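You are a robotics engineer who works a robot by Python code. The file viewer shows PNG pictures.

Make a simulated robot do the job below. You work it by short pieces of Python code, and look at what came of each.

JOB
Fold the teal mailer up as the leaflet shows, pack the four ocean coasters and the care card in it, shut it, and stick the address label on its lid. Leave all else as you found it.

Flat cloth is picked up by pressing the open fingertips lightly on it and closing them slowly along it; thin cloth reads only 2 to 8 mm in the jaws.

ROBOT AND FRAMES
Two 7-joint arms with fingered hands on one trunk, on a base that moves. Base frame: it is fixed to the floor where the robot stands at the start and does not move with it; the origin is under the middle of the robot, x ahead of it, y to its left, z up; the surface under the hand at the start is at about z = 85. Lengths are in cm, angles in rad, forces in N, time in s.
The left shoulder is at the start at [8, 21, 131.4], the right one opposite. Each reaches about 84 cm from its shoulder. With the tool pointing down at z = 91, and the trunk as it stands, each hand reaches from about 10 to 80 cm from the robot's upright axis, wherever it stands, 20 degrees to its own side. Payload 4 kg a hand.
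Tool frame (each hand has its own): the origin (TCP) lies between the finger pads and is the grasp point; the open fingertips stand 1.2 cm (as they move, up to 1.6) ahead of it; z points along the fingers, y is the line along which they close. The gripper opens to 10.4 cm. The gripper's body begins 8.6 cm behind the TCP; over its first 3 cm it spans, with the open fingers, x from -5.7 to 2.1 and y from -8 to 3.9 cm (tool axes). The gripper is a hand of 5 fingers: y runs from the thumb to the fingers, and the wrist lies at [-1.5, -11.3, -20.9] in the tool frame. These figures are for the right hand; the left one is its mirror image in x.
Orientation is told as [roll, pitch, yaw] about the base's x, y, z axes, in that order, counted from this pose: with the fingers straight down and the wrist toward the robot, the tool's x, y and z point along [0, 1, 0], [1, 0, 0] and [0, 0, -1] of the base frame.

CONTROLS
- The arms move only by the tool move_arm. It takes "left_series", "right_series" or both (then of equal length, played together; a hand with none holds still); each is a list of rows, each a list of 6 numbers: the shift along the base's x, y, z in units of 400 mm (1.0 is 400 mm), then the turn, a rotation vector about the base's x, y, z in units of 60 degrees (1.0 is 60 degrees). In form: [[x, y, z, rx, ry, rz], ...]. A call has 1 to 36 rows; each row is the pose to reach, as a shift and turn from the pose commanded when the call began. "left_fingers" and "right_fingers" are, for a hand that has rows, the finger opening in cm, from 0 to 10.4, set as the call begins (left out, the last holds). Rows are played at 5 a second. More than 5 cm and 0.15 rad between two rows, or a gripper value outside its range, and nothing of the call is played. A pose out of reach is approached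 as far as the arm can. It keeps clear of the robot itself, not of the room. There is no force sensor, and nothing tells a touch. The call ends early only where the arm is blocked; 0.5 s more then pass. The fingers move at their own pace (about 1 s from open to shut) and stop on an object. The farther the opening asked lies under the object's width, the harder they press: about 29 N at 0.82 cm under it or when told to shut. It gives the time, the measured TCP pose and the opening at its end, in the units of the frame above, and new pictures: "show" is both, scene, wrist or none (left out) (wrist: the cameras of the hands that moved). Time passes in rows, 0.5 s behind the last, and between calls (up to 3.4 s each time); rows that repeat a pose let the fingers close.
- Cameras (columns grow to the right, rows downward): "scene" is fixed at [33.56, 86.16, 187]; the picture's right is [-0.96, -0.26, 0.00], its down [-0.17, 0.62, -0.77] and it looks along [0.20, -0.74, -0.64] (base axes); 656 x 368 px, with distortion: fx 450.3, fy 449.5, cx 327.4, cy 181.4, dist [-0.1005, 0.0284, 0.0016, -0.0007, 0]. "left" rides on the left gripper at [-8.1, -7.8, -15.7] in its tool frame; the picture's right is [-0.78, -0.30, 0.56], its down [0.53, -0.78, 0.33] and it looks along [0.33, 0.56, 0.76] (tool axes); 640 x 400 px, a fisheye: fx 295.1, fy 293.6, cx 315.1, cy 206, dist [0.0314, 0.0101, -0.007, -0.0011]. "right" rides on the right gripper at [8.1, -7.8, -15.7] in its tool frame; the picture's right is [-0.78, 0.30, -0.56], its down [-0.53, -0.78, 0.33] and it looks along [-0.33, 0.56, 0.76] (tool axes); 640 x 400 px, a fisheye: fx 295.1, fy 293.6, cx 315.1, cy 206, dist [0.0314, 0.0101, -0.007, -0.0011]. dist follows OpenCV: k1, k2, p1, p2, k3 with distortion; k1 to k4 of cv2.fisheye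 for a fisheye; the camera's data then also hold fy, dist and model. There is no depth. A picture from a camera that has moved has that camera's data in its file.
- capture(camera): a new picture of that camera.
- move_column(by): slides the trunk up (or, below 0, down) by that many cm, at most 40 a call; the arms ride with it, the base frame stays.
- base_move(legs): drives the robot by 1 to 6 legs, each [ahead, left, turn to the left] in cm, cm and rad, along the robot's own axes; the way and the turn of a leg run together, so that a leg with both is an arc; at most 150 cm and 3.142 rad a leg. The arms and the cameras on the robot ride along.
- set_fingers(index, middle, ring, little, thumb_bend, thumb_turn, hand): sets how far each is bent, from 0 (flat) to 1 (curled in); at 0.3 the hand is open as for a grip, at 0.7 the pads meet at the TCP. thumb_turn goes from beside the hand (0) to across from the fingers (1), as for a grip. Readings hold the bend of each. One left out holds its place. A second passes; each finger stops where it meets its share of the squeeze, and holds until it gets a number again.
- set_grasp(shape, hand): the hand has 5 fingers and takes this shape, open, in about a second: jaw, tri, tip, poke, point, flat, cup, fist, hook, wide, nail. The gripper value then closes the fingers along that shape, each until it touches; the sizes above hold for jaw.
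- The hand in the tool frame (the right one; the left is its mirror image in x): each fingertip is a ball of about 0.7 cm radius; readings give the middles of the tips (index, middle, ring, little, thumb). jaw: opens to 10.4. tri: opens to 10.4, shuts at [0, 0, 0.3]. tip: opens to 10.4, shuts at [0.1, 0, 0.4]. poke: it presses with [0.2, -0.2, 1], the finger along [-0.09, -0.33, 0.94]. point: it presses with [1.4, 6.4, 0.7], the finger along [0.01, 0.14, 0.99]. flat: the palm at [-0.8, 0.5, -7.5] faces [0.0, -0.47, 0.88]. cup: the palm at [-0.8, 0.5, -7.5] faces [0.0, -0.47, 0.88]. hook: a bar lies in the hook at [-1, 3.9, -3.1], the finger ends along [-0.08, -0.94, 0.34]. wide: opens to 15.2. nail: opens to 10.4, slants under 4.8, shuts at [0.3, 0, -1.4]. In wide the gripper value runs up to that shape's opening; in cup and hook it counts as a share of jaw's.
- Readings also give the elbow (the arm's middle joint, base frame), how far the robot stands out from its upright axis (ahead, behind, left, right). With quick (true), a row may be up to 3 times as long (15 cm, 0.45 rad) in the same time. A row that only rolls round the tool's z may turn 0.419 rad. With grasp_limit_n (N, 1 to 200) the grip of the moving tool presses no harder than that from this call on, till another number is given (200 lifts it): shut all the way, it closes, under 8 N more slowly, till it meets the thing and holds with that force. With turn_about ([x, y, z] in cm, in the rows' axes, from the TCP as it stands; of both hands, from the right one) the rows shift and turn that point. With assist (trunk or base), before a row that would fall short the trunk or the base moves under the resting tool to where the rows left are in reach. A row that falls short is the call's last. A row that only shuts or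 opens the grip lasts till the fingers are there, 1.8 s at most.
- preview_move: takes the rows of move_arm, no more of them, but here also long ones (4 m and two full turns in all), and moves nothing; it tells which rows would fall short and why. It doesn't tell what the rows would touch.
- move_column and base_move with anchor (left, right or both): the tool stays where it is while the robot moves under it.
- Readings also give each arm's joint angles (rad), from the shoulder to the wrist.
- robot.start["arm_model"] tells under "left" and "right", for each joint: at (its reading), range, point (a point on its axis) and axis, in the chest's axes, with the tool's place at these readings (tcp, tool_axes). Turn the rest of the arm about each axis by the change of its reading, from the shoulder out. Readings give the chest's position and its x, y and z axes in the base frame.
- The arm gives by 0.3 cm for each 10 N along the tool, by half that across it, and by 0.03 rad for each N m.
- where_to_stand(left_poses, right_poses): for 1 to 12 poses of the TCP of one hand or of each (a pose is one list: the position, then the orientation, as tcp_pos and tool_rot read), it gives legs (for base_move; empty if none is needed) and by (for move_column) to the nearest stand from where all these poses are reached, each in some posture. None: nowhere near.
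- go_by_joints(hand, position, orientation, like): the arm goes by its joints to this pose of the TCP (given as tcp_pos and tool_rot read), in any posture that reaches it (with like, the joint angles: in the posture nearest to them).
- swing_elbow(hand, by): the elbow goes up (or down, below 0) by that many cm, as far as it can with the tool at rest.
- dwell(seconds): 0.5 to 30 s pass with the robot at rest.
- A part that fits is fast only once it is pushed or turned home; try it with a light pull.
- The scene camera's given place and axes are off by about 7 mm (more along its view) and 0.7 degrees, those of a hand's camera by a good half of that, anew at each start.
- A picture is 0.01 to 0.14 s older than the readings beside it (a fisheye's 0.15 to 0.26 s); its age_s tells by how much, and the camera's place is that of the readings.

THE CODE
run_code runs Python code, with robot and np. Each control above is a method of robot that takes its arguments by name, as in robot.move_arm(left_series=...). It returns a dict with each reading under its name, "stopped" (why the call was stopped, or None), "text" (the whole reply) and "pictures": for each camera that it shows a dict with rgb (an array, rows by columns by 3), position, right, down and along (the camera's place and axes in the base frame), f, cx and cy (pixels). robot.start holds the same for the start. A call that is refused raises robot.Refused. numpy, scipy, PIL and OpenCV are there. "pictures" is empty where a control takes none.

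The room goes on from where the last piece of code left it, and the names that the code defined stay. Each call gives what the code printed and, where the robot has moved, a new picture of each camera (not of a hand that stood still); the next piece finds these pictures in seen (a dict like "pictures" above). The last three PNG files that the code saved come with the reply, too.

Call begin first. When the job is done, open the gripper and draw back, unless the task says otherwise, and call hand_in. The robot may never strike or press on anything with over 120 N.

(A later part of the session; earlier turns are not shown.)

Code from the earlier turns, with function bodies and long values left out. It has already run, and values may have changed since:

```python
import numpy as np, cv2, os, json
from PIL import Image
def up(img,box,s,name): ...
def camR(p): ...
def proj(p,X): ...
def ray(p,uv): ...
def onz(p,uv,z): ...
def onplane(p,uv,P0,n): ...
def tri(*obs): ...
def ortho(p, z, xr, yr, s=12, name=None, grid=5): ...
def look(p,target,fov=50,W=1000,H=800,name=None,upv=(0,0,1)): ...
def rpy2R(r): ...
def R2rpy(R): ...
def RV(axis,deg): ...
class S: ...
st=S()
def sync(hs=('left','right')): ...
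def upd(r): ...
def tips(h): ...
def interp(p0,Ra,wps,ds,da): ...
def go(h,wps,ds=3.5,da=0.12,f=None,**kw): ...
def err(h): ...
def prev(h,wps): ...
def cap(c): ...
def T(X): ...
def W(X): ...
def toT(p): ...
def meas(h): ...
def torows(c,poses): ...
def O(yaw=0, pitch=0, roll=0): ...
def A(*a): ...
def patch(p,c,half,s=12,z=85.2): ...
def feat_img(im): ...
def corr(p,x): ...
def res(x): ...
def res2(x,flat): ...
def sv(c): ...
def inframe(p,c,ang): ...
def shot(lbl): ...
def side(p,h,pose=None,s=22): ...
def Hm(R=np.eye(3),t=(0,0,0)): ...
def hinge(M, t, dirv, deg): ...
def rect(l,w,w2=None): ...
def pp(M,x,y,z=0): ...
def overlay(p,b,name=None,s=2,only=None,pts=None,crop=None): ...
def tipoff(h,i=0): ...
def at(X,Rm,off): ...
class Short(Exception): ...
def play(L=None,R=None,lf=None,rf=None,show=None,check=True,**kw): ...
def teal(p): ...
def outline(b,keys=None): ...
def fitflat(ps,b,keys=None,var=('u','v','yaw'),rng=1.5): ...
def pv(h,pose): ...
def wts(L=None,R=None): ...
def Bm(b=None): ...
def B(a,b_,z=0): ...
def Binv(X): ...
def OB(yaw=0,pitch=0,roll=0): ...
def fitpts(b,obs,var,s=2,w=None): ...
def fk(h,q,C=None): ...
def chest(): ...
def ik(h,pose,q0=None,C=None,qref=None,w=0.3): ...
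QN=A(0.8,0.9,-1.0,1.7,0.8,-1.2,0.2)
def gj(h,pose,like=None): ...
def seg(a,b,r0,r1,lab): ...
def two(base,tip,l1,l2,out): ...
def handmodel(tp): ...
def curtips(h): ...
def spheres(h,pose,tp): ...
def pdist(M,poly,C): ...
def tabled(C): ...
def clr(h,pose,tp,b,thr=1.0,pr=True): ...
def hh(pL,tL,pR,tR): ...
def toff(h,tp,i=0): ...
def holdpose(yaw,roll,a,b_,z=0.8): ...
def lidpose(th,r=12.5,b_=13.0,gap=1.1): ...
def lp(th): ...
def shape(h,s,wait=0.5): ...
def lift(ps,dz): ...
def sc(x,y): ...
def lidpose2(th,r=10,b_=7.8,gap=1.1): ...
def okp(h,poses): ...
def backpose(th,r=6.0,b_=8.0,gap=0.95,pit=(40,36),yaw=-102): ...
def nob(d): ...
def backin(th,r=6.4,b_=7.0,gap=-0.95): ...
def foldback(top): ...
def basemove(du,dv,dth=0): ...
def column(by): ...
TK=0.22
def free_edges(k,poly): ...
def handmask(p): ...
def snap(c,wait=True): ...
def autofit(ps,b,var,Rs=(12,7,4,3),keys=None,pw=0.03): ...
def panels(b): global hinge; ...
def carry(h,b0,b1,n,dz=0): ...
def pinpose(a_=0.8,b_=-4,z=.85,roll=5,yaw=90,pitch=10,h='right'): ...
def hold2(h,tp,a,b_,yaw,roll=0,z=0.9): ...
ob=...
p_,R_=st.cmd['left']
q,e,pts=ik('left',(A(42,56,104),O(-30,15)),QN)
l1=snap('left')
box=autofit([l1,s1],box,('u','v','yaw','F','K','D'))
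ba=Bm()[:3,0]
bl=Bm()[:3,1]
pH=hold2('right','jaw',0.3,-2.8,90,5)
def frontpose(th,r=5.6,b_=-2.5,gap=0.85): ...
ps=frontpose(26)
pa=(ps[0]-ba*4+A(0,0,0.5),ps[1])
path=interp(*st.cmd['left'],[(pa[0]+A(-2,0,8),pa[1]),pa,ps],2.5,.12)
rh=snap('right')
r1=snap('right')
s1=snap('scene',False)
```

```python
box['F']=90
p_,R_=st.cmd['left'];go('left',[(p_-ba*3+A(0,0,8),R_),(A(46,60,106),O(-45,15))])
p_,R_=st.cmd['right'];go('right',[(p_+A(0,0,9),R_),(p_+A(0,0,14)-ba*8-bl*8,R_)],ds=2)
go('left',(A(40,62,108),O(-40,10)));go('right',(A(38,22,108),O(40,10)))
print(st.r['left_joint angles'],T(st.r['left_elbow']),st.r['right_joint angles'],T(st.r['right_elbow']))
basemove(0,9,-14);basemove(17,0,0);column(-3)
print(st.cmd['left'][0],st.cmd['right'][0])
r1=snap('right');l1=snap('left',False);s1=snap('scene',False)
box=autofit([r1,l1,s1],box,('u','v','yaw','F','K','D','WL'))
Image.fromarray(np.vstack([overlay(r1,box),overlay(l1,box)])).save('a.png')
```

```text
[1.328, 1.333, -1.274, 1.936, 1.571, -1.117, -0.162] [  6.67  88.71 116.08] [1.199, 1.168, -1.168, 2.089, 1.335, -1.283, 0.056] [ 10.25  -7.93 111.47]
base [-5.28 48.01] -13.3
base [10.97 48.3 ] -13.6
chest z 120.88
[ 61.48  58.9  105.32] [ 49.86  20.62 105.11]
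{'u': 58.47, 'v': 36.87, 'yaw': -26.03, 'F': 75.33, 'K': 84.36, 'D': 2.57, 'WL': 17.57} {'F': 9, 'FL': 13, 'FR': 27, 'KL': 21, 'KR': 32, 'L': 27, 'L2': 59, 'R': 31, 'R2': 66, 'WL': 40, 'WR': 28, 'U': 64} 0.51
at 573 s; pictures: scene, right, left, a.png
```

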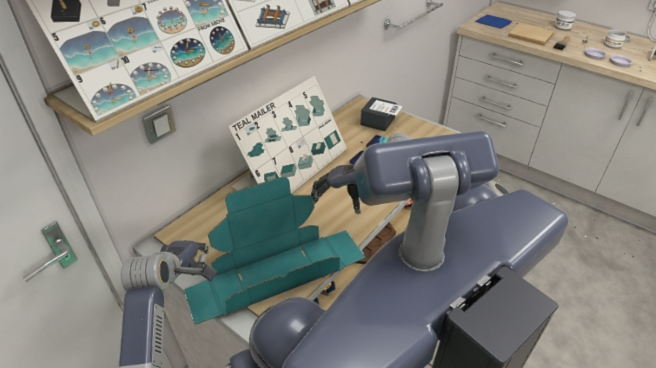

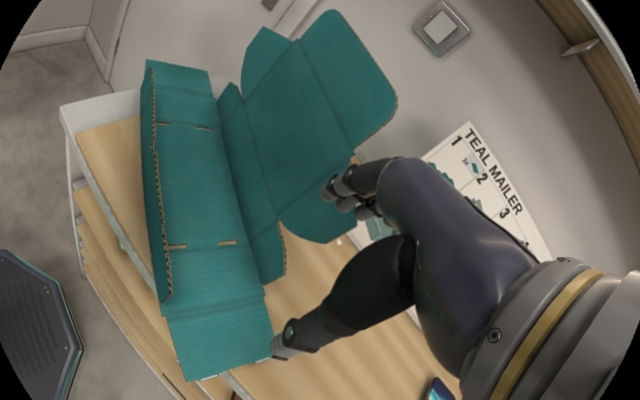

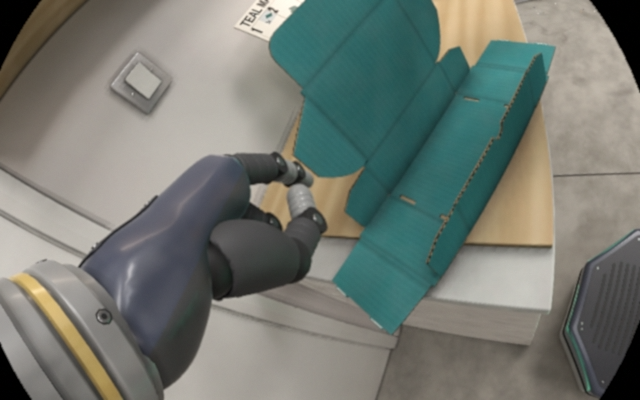

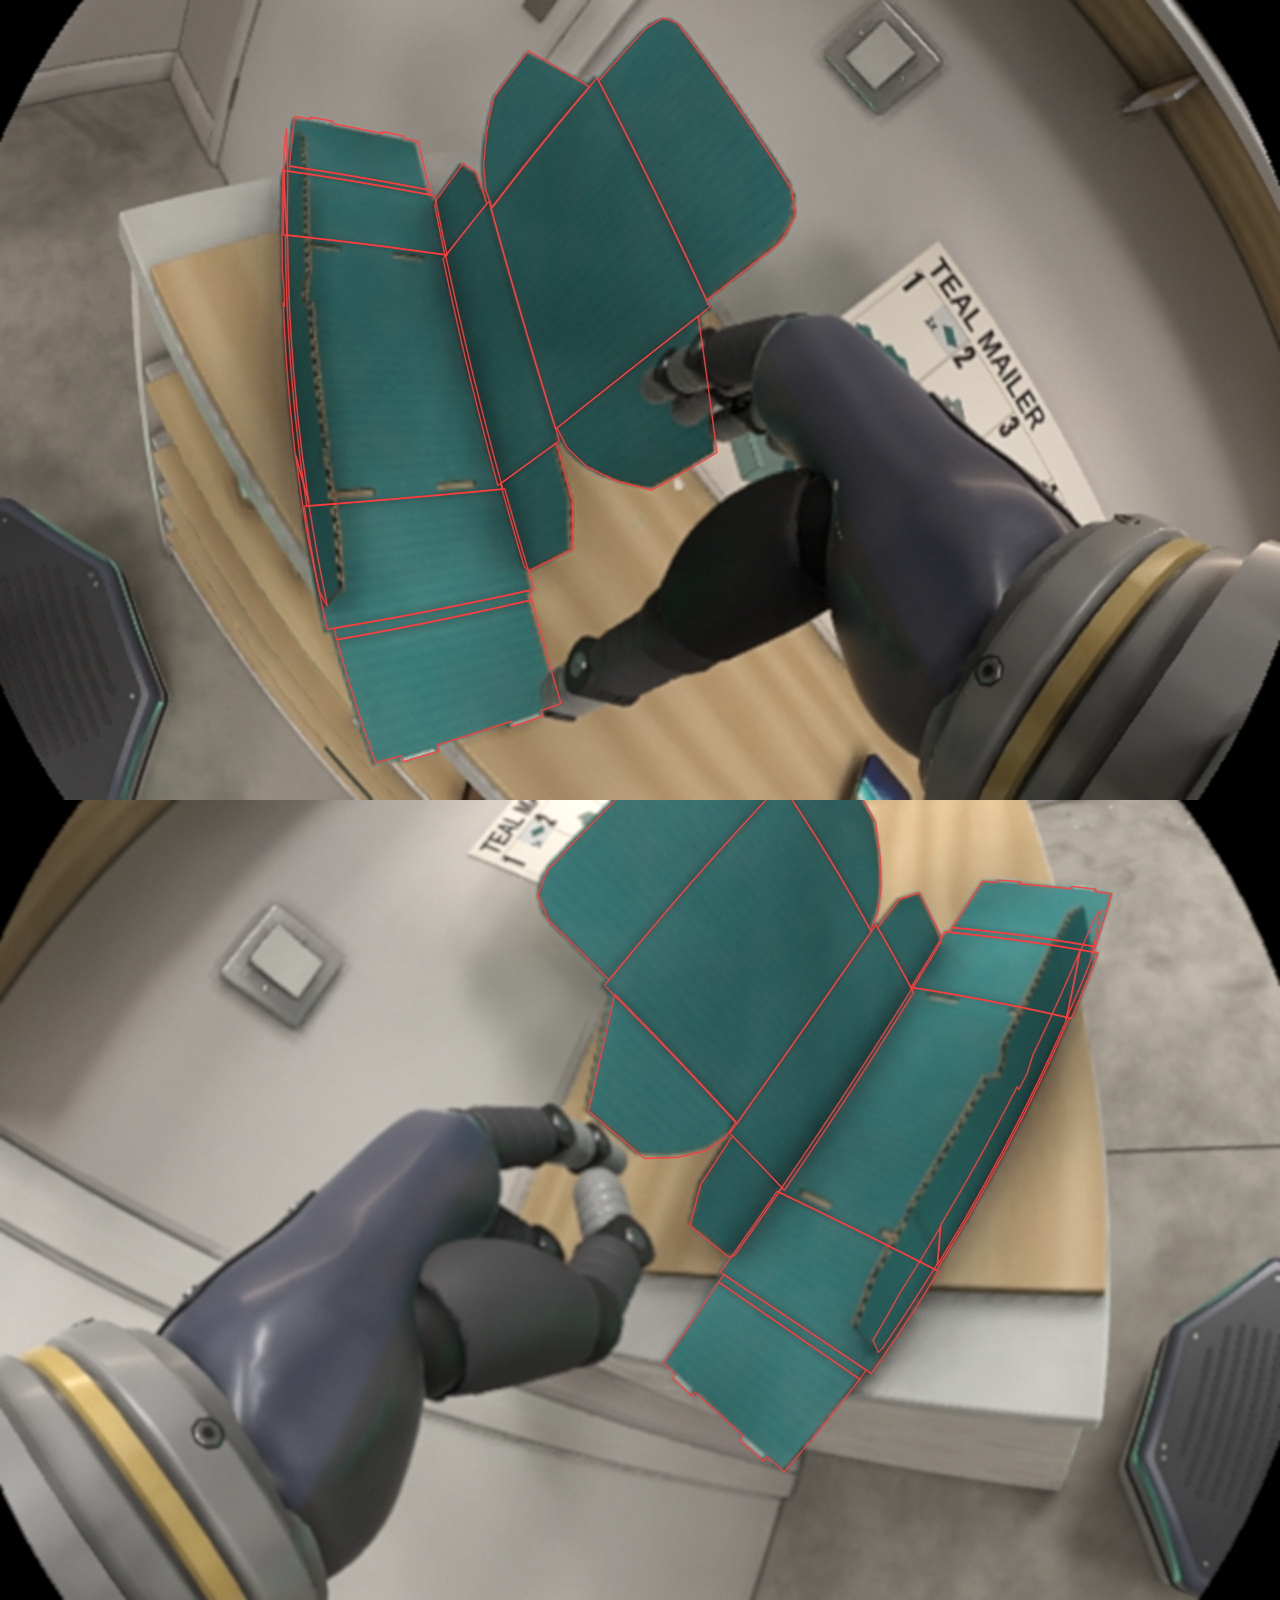

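```python
box=fitpts({**box,'F':88},[(l1,'F',(6.05,0),(998,275)),(l1,'FL',(6.35,5.4),(855,528)),(l1,'FR',(6.35,-5.4),(1083,107)),(r1,'FR',(6.35,-5.4),(340,590)),(r1,'FL',(6.35,5.4),(304,135))],('F',))
ba=Bm()[:3,0];bl=Bm()[:3,1]
def earpose(k,phi,r=5.0,z=3.4,gap=0.85,yaws=None,pitch=30):
    h='left' if k[1]=='L' else 'right';sg=1 if h=='left' else -1
    M=panels({**box,k:phi})[k][0];ys=1 if k in('FL','KR') else -1
    X=pp(M,r,ys*z,-TK-gap+0.1)
    yw=np.interp(phi,[0,120],yaws or ((-35,-85) if k[0]=='F' else (-112,-75)))
    return at(X,OB(sg*yw,pitch),toff(h,'point'))
pH=hold2('right','jaw',0.0,-2.8,90,5)
for k in ('FL','KL'):
    for phi in (-15,0,30,60,90,122):
        ps=earpose(k,phi);bb={**box,k:max(phi,0)}
        if k=='KL':bb['FL']=92
        print(k,phi,clr('left',ps,'point',bb,.7),hh(ps,'point',pH,'jaw'),pv('left',ps)[:120])
print(nob(clr('right',pH,'jaw',{**box,'FL':122,'KL':122},1.3)),pv('right',pH))
```

```text
{'F': 87.92} [1.7 1.  1.  2.  3.3]
FL -15 {} (12.5, 'index_tip', 'index') every row is in reach
FL 0 {'FL:index_tip': 0.0, 'FL:index': 0.4} (12.1, 'index_tip', 'index') every row is in reach
FL 30 {'FL:index_tip': 0.0, 'FL:index': 0.5} (10.8, 'index_tip', 'index') every row is in reach
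FL 60 {'FL:index_tip': 0.0, 'FL:index': 0.5} (8.7, 'index_tip', 'index') every row is in reach
FL 90 {'FL:index_tip': 0.0, 'FL:index': 0.5} (6.1, 'index_tip', 'index') every row is in reach
FL 122 {'FL:index_tip': 0.0, 'FL:index': 0.5} (3.6, 'index_tip', 'index') every row is in reach
KL -15 {} (11.1, 'index_tip', 'little_tip') left hand would fall short: row 1 (row 1: joint 4 at its end (1 is at the shoulder); short by 8.5 cm and 0.471 rad; no c
KL 0 {'KL:index_tip': 0.0, 'KL:index': 0.1} (11.1, 'index_tip', 'little_tip') left hand would fall short: row 1 (row 1: joint 4 at its end (1 is at the shoulder); short by 7.8 cm and 0.436 rad; no c
KL 30 {'KL:index_tip': 0.0, 'KL:index': 0.3} (10.3, 'index_tip', 'little_tip') left hand would fall short: row 1 (row 1: joint 4 at its end (1 is at the shoulder); short by 4.8 cm and 0.279 rad; no c
KL 60 {'KL:index_tip': 0.0, 'KL:index': 0.4} (8.7, 'index_tip', 'ring') left hand would fall short: row 1 (row 1: joint 4 at its end (1 is at the shoulder); short by 1.4 cm and 0.07 rad; the l
KL 90 {'KL:index_tip': 0.0, 'KL:index': 0.6} (6.2, 'index_tip', 'middle') every row is in reach
KL 122 {'KL:index_tip': 0.0, 'KL:index': 0.6} (3.6, 'index_tip', 'ring') every row is in reach
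{'R:thumb_tip': 1.0} every row is in reach
at 573 s; pictures: scene
```

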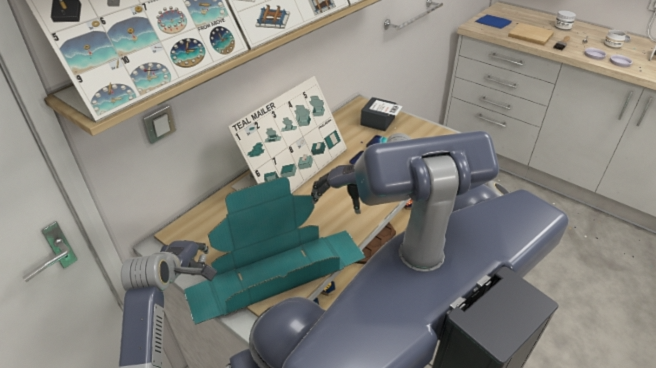

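```python
YK=(-80,-72)
for phi in (-22,0,30,60,90,122):
    ps=earpose('KL',phi,yaws=YK,r=4.7);bb={**box,'KL':max(phi,0),'FL':92};print(phi,clr('left',ps,'point',bb,.7),pv('left',ps)[:120])
def safe(h,path,tp,b,thr=0.3,other=None):
    bad=[(i,c) for i,c in enumerate(clr(h,p_,tp,b,thr) for p_ in path) if c]
    if other is not None:
        d=min((hh(p_,tp,*other) if h=='left' else hh(*other,p_,tp))[0] for p_ in path)
        if d<1.5: bad.append(('hands',d))
    if bad: raise Short('clearance '+str(bad))
    return path
def P2(h,wps,ds=2.5,da=.12): return interp(*st.cmd[h],wps,ds,da)
play(L=safe('left',P2('left',[at(B(-10,24,12),OB(-45,25),toff('left','point'))]),'point',box))
play(R=safe('right',P2('right',[(pH[0]+A(0,0,12)-ba*3,pH[1]),lift(pH,8),lift(pH,2)]),'jaw',box,other=(st.cmd['left'],'point')))
go('right',lift(pH,-0.9),ds=.6);print(err('right'))
ps=earpose('FL',-15)
play(L=safe('left',P2('left',[(ps[0]-ba*2+A(0,0,5),ps[1]),ps]),'point',box,other=(pH,'jaw')))
play(L=[earpose('FL',t) for t in np.linspace(-8,122,20)]);upd(robot.dwell(seconds=1));rh=snap('right')
play(L=[earpose('FL',t) for t in (112,102,90,78,68)])
r1=snap('right');l1=snap('left',False)
Image.fromarray(np.vstack([overlay(rh,{**box,'FL':122}),overlay(r1,{**box,'FL':90})])).save('a.png')
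```

```text
-22 {} left hand would fall short: row 1 (row 1: joint 4 at its end (1 is at the shoulder); short by 2.3 cm and 0.087 rad; the 
0 {'KL:index_tip': -0.2, 'KL:index': -0.4} left hand would fall short: row 1 (row 1: joint 4 at its end (1 is at the shoulder); short by 1.5 cm and 0.052 rad; the 
30 {'KL:index_tip': 0.0, 'KL:index': 0.1} every row is in reach
60 {'KL:index_tip': 0.0, 'KL:index': 0.4} every row is in reach
90 {'KL:index_tip': 0.0, 'KL:index': 0.5} every row is in reach
122 {'KL:index_tip': 0.0, 'KL:index': 0.6} every row is in reach
(array([0.08, 0.09, 0.62]), array([ 0.72, -0.29,  0.1 ]))
at 593 s; pictures: scene, right, left, a.png
```

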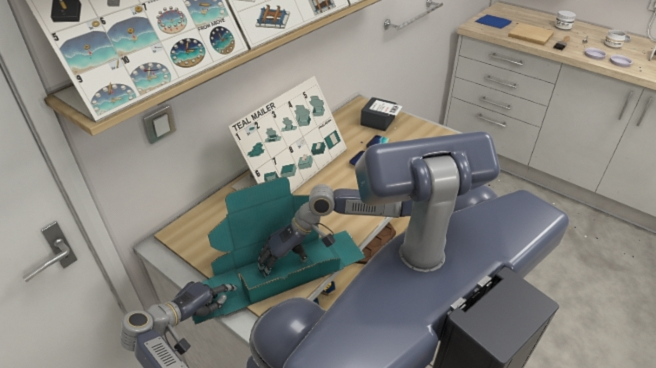

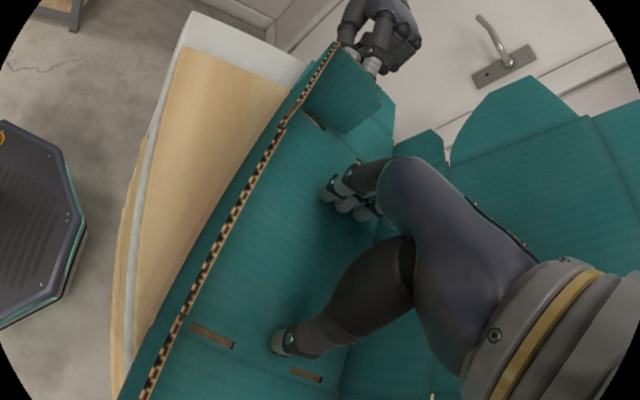

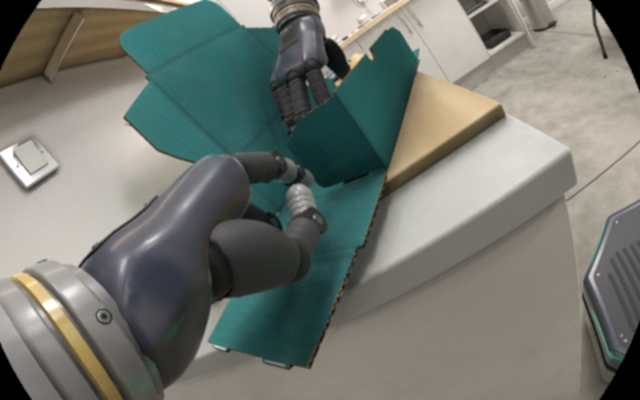

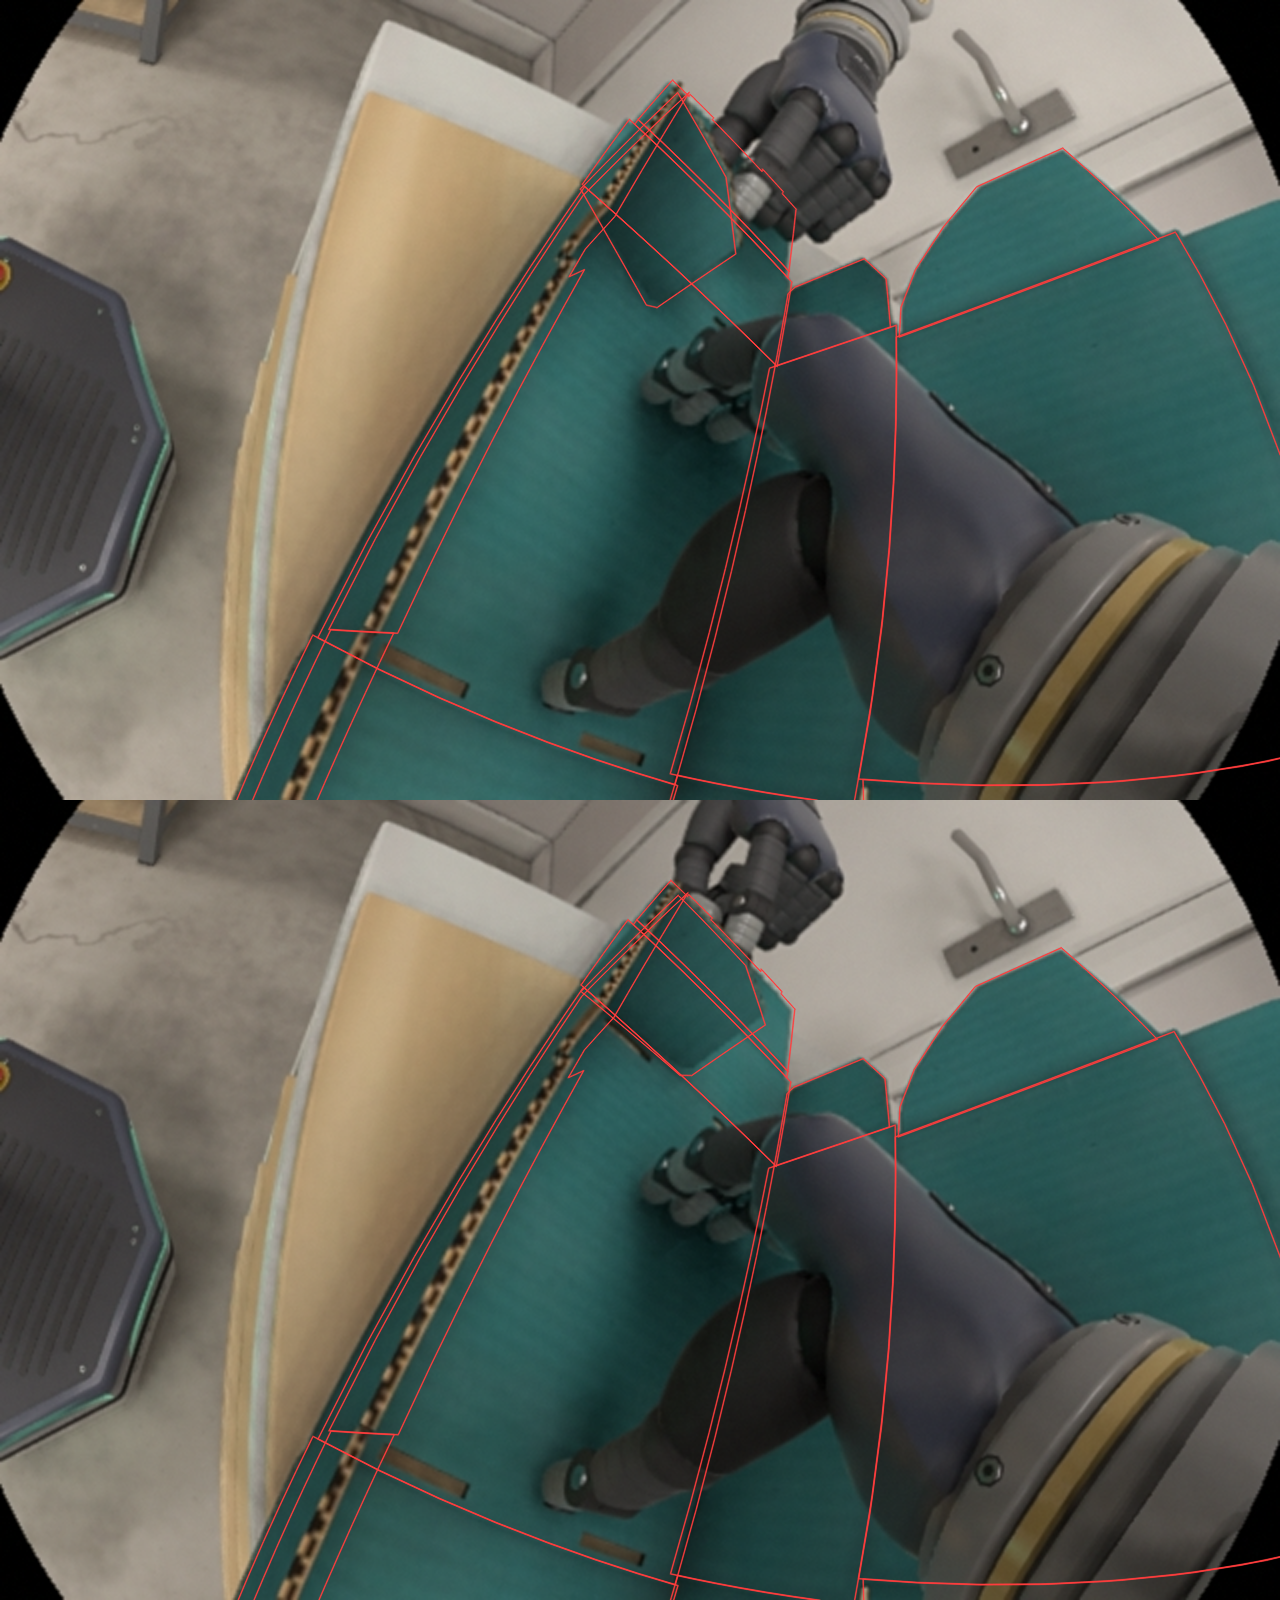

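```python
box.update(FL=89,F=84.5)
play(L=safe('left',P2('left',[at(B(-2,21,10),OB(-60,25),toff('left','point')),at(B(2,23,17),OB(-60,25),toff('left','point'))]),'point',box,thr=0.2))
upd(robot.move_column(by=-8,anchor='right'));sync(['left']);print(err('right'),T(st.r['right_elbow']),T(st.r['left_elbow']))
ps=earpose('KL',-22,yaws=YK,r=4.7)
path=safe('left',P2('left',[(ps[0]+bl*4+A(0,0,2),ps[1]),ps]),'point',box,other=(pH,'jaw'));print(okp('left',path))
play(L=path)
play(L=[earpose('KL',t,yaws=YK,r=np.interp(t,[0,60],[4.7,5])) for t in np.linspace(-14,127,22)]);upd(robot.dwell(seconds=1));rh=snap('right')
play(L=[earpose('KL',t,yaws=YK) for t in (116,104,92,80,68)])
play(L=safe('left',P2('left',[at(B(1,21,7),OB(-75,28),toff('left','point'))]),'point',{**box,'KL':92},thr=0.2))
r1=snap('right');l1=snap('left',False);s1=snap('scene',False)
box['KL']=92
Image.fromarray(np.vstack([overlay(l1,box),overlay(s1,box,s=4,crop=(110,168,430,368))])).save('a.png')
```

```text
(array([0.16, 0.11, 0.78]), array([ 0.57, -0.47,  0.21])) [ 30.62   3.77 100.66] [42.73 83.62 97.71]
left hand would fall short: row 5, 6, 7 (row 5: joint 4 at its end (1 is at the shoulder); short by 2.3 cm and 0.07 rad; the last pose is in reach with the trunk moved by -5.0 cm; with assist the robo
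Traceback (most recent call last):
  File "code86", line 7, in <module>
    play(L=path)
    ~~~~^^^^^^^^
  File "code23", line 13, in play
    if 'fall short' in t: raise Short(t)
                          ^^^^^^^^^^^^^^
Short: left hand would fall short: row 5, 6, 7 (row 5: joint 4 at its end (1 is at the shoulder); short by 2.3 cm and 0.07 rad; the last pose is in reach with the trunk moved by -5.0 cm; with assist the robot looks for a place from which the rows are in reach)
left fingertips at the last pose, as now bent (base frame): [[85.0, 13.5, 89.3], [92.4, 19.0, 90.8], [93.9, 18.4, 91.1], [95.0, 17.8, 91.5], [87.3, 17.0, 90.1]]
at 601 s; pictures: scene, left
```

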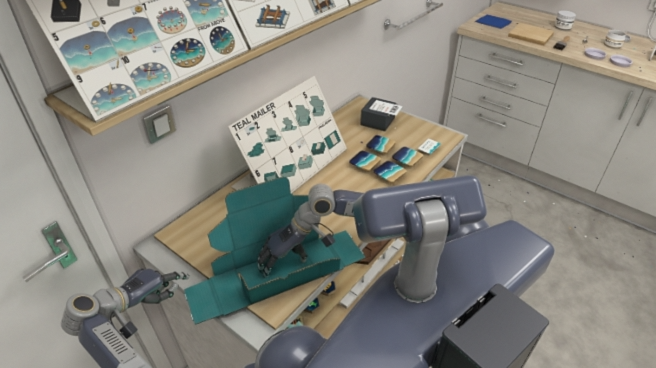

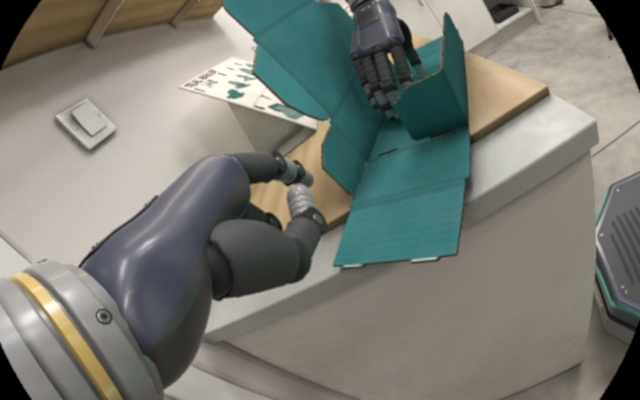

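```python
YK=(-74,-72)
ps=earpose('KL',-24,yaws=YK,r=4.7)
path=safe('left',P2('left',[at(B(7,20.5,5),OB(-62,30),toff('left','point')),at(B(9.3,17.5,4),OB(-68,30),toff('left','point')),ps],ds=1.5),'point',box,other=(pH,'jaw'));print(okp('left',path))
play(L=path)
play(L=[earpose('KL',t,yaws=YK,r=np.interp(t,[0,60],[4.7,5])) for t in np.linspace(-16,127,22)]);upd(robot.dwell(seconds=1));rh=snap('right')
play(L=[earpose('KL',t,yaws=YK) for t in (116,104,92,80,68)])
play(L=safe('left',P2('left',[at(B(1,21,7),OB(-75,28),toff('left','point'))]),'point',{**box,'KL':92},thr=0.2))
r1=snap('right');l1=snap('left',False);s1=snap('scene',False)
box['KL']=92
Image.fromarray(np.vstack([overlay(l1,box),overlay(s1,box,s=4,crop=(110,168,430,368))])).save('a.png')
```

```text
every row is in reach
at 619 s; pictures: scene, left, a.png
```

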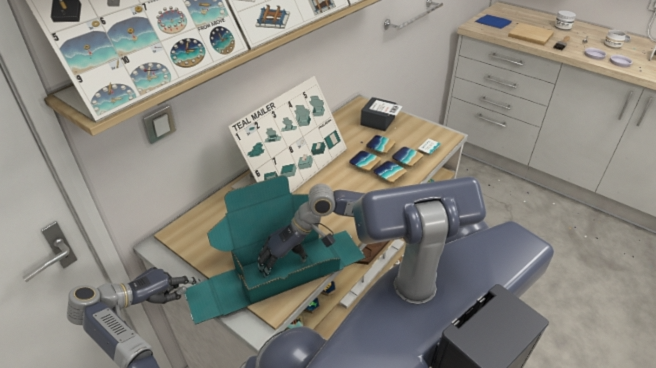

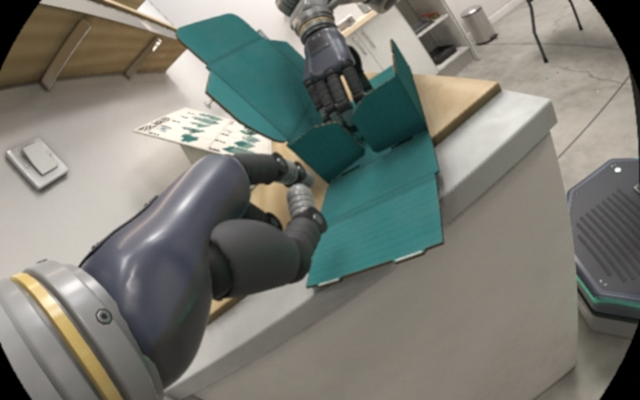

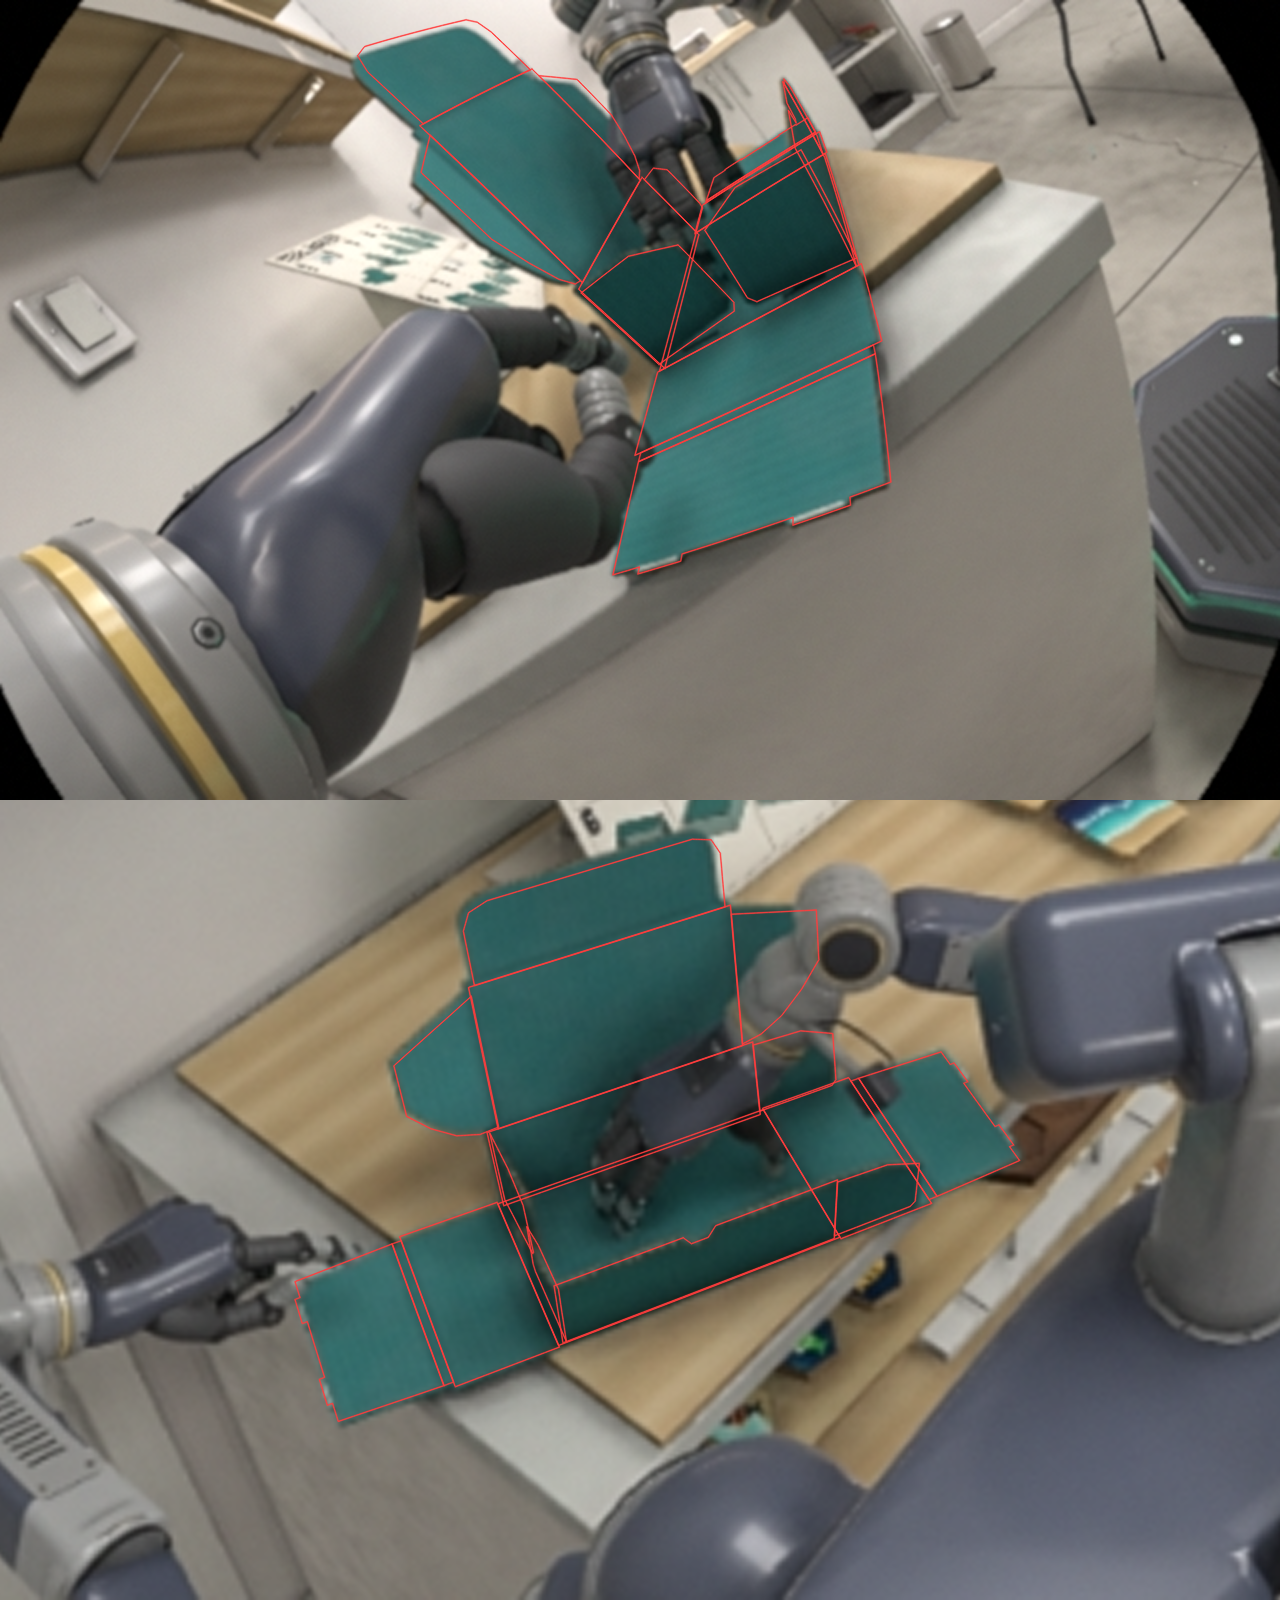

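```python
box.update(K=83)
play(L=safe('left',P2('left',[at(B(-3,25,18),OB(-60,20),toff('left','point'))]),'point',box,thr=0.2))
p_,R_=st.cmd['right'];go('right',[(p_+A(0,0,10),R_),(p_+A(0,0,14)-ba*6-bl*14,R_)],ds=2)
column(5)
shape('left','jaw');shape('right','point')
go('right',at(B(-8,-22,14),OB(55,20),toff('right','point')))
r1=snap('right');l1=snap('left',False);s1=snap('scene',False)
box=autofit([r1,l1,s1],box,('u','v','yaw','K'));ba=Bm()[:3,0];bl=Bm()[:3,1]
pH=hold2('left','jaw',-0.3,2.3,-90,8);print(nob(clr('left',pH,'jaw',{**box,'FR':125,'KR':125},1.3)),pv('left',pH))
for k in ('FR','KR'):
    for phi in (-20,0,30,60,90,126):
        ps=earpose(k,phi,yaws=None if k=='FR' else (-95,-75));bb={**box,k:max(phi,0)}
        if k=='KR':bb['FR']=92
        print(k,phi,clr('right',ps,'point',bb,.5),hh(pH,'jaw',ps,'point'),pv('right',ps)[:120])
Image.fromarray(np.vstack([overlay(r1,box),overlay(l1,box)])).save('a.png')
```

```text
chest z 117.94
{'u': 58.37, 'v': 37.04, 'yaw': -25.82, 'K': 82.49} {'F': 9, 'FL': 7, 'FR': 23, 'KL': 11, 'L': 41, 'L2': 68, 'R': 27, 'R2': 59, 'WL': 58, 'WR': 40, 'U': 82, 'KR': 23} 0.56
{'FL:thumb_tip': 1.0, 'KL:thumb_tip': 0.8} every row is in reach
FR -20 {} (12.1, 'index', 'index_tip') every row is in reach
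FR 0 {'FR:index_tip': 0.0, 'FR:index': 0.3} (11.6, 'index', 'index_tip') every row is in reach
FR 30 {'FR:index_tip': 0.0, 'FR:index': 0.4} (10.2, 'index', 'index_tip') every row is in reach
FR 60 {'FR:index_tip': 0.0, 'FR:index': 0.5} (8.2, 'index', 'index_tip') every row is in reach
FR 90 {'FR:index_tip': 0.0} (5.7, 'index', 'index_tip') every row is in reach
FR 126 {'FR:index_tip': 0.0} (2.8, 'index', 'index_tip') every row is in reach
KR -20 {} (10.9, 'little_tip', 'index_tip') every row is in reach
KR 0 {'KR:index_tip': -0.1, 'KR:index': -0.1} (10.8, 'little_tip', 'index_tip') every row is in reach
KR 30 {'KR:index_tip': 0.0, 'KR:index': 0.1} (9.9, 'little_tip', 'index_tip') every row is in reach
KR 60 {'KR:index_tip': 0.0, 'KR:index': 0.4} (8.2, 'ring', 'index_tip') every row is in reach
KR 90 {'KR:index_tip': 0.0} (5.8, 'middle', 'index_tip') every row is in reach
KR 126 {'KR:index_tip': 0.0} (2.7, 'ring', 'index_tip') every row is in reach
at 634 s; pictures: scene, right, left, a.png
```

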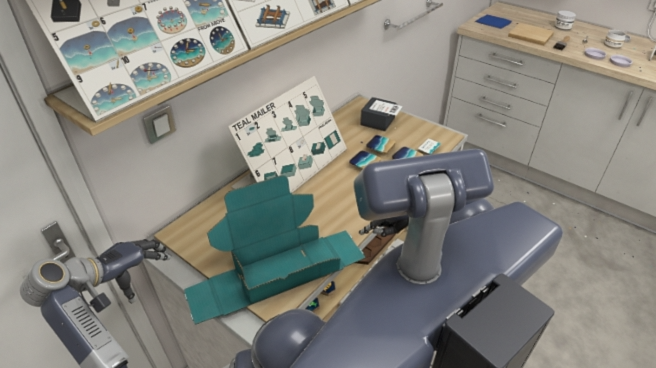

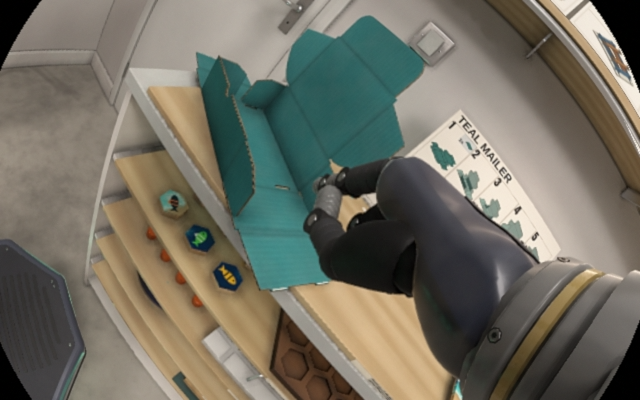

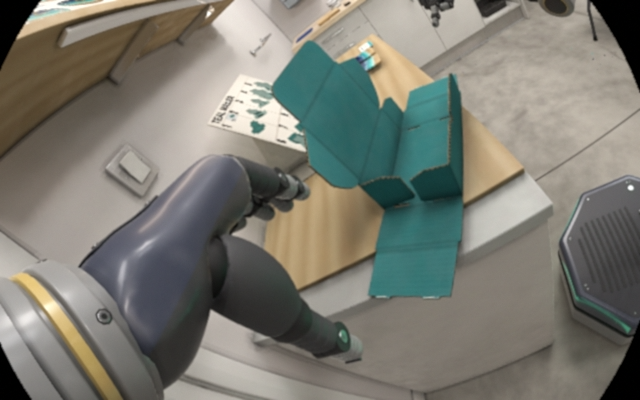

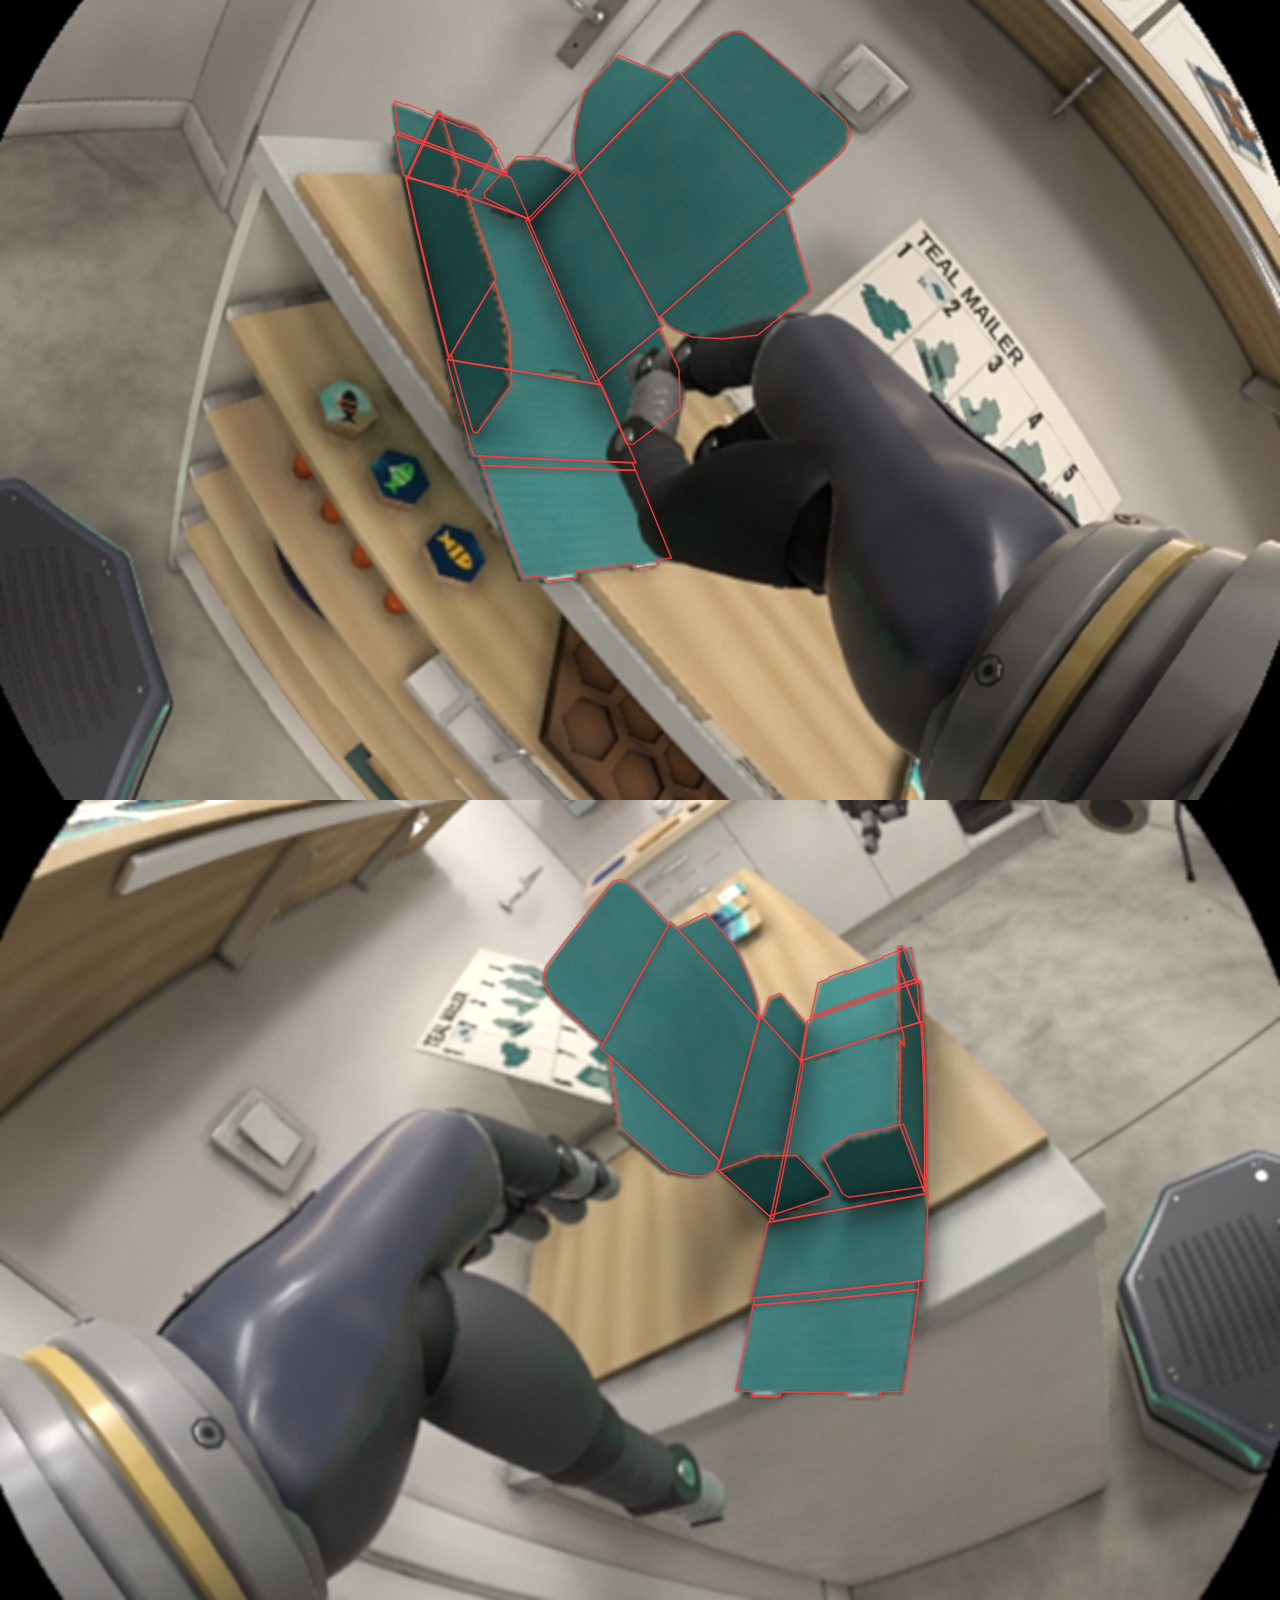

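```python
go('left',(A(60,60,108),O(-70,10)));go('right',(A(48,16,106),O(35,15)))
basemove(-9,-2)
go('left',(A(58,58,107),O(-85,10)));go('right',(A(45,17,103),O(35,15)))
r1=snap('right');l1=snap('left',False)
box=autofit([r1,l1],box,('u','v','yaw'));ba=Bm()[:3,0];bl=Bm()[:3,1]
pH=hold2('left','jaw',-0.3,2.1,-90,8)
play(L=safe('left',P2('left',[(pH[0]+A(0,0,13)-ba*3,pH[1]),lift(pH,8),lift(pH,2)]),'jaw',box,other=(st.cmd['right'],'point')))
go('left',lift(pH,-0.9),ds=.6);print(err('left'),st.r['left_joint angles'])
YF=(-48,-85)
ps=earpose('FR',-15,yaws=YF)
print([clr('right',earpose('FR',t,yaws=YF),'point',{**box,'FR':t},.5) for t in (0,20,40)])
play(R=safe('right',P2('right',[(ps[0]-ba*2+A(0,0,5),ps[1]),ps]),'point',box,other=(pH,'jaw')))
print(st.r['right_joint angles'])
play(R=[earpose('FR',t,yaws=YF) for t in np.linspace(-8,126,20)]);upd(robot.dwell(seconds=1));lh=snap('left')
play(R=[earpose('FR',t,yaws=YF) for t in (114,102,90,78,68)])
l1=snap('left');print(st.r['right_joint angles'])
Image.fromarray(np.vstack([overlay(lh,{**box,'FR':126}),overlay(l1,{**box,'FR':92})])).save('a.png')
```

```text
base [ 1.89 46.19] -13.5
{'u': 58.57, 'v': 36.85, 'yaw': -25.93} {'FL': 2, 'KL': 11, 'KR': 13, 'L': 21, 'L2': 21, 'R': 17, 'R2': 44, 'WL': 21, 'U': 42, 'F': 17, 'FR': 8, 'WR': 18} 0.61
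(array([-0.19, -0.02,  0.66]), array([-0.95, -0.23, -0.02])) [0.387, 1.117, -1.101, 0.976, 1.564, -1.382, -1.419]
[{'FR:index_tip': 0.0, 'FR:index': 0.2}, {'FR:index_tip': 0.0, 'FR:index': 0.3}, {'FR:index_tip': 0.0, 'FR:index': 0.4}]
[1.243, -0.436, -0.735, 2.093, 0.813, -1.34, -1.267]
[1.086, 0.389, -1.028, 1.642, 1.326, -1.178, -1.061]
at 660 s; pictures: scene, right, left, a.png
```

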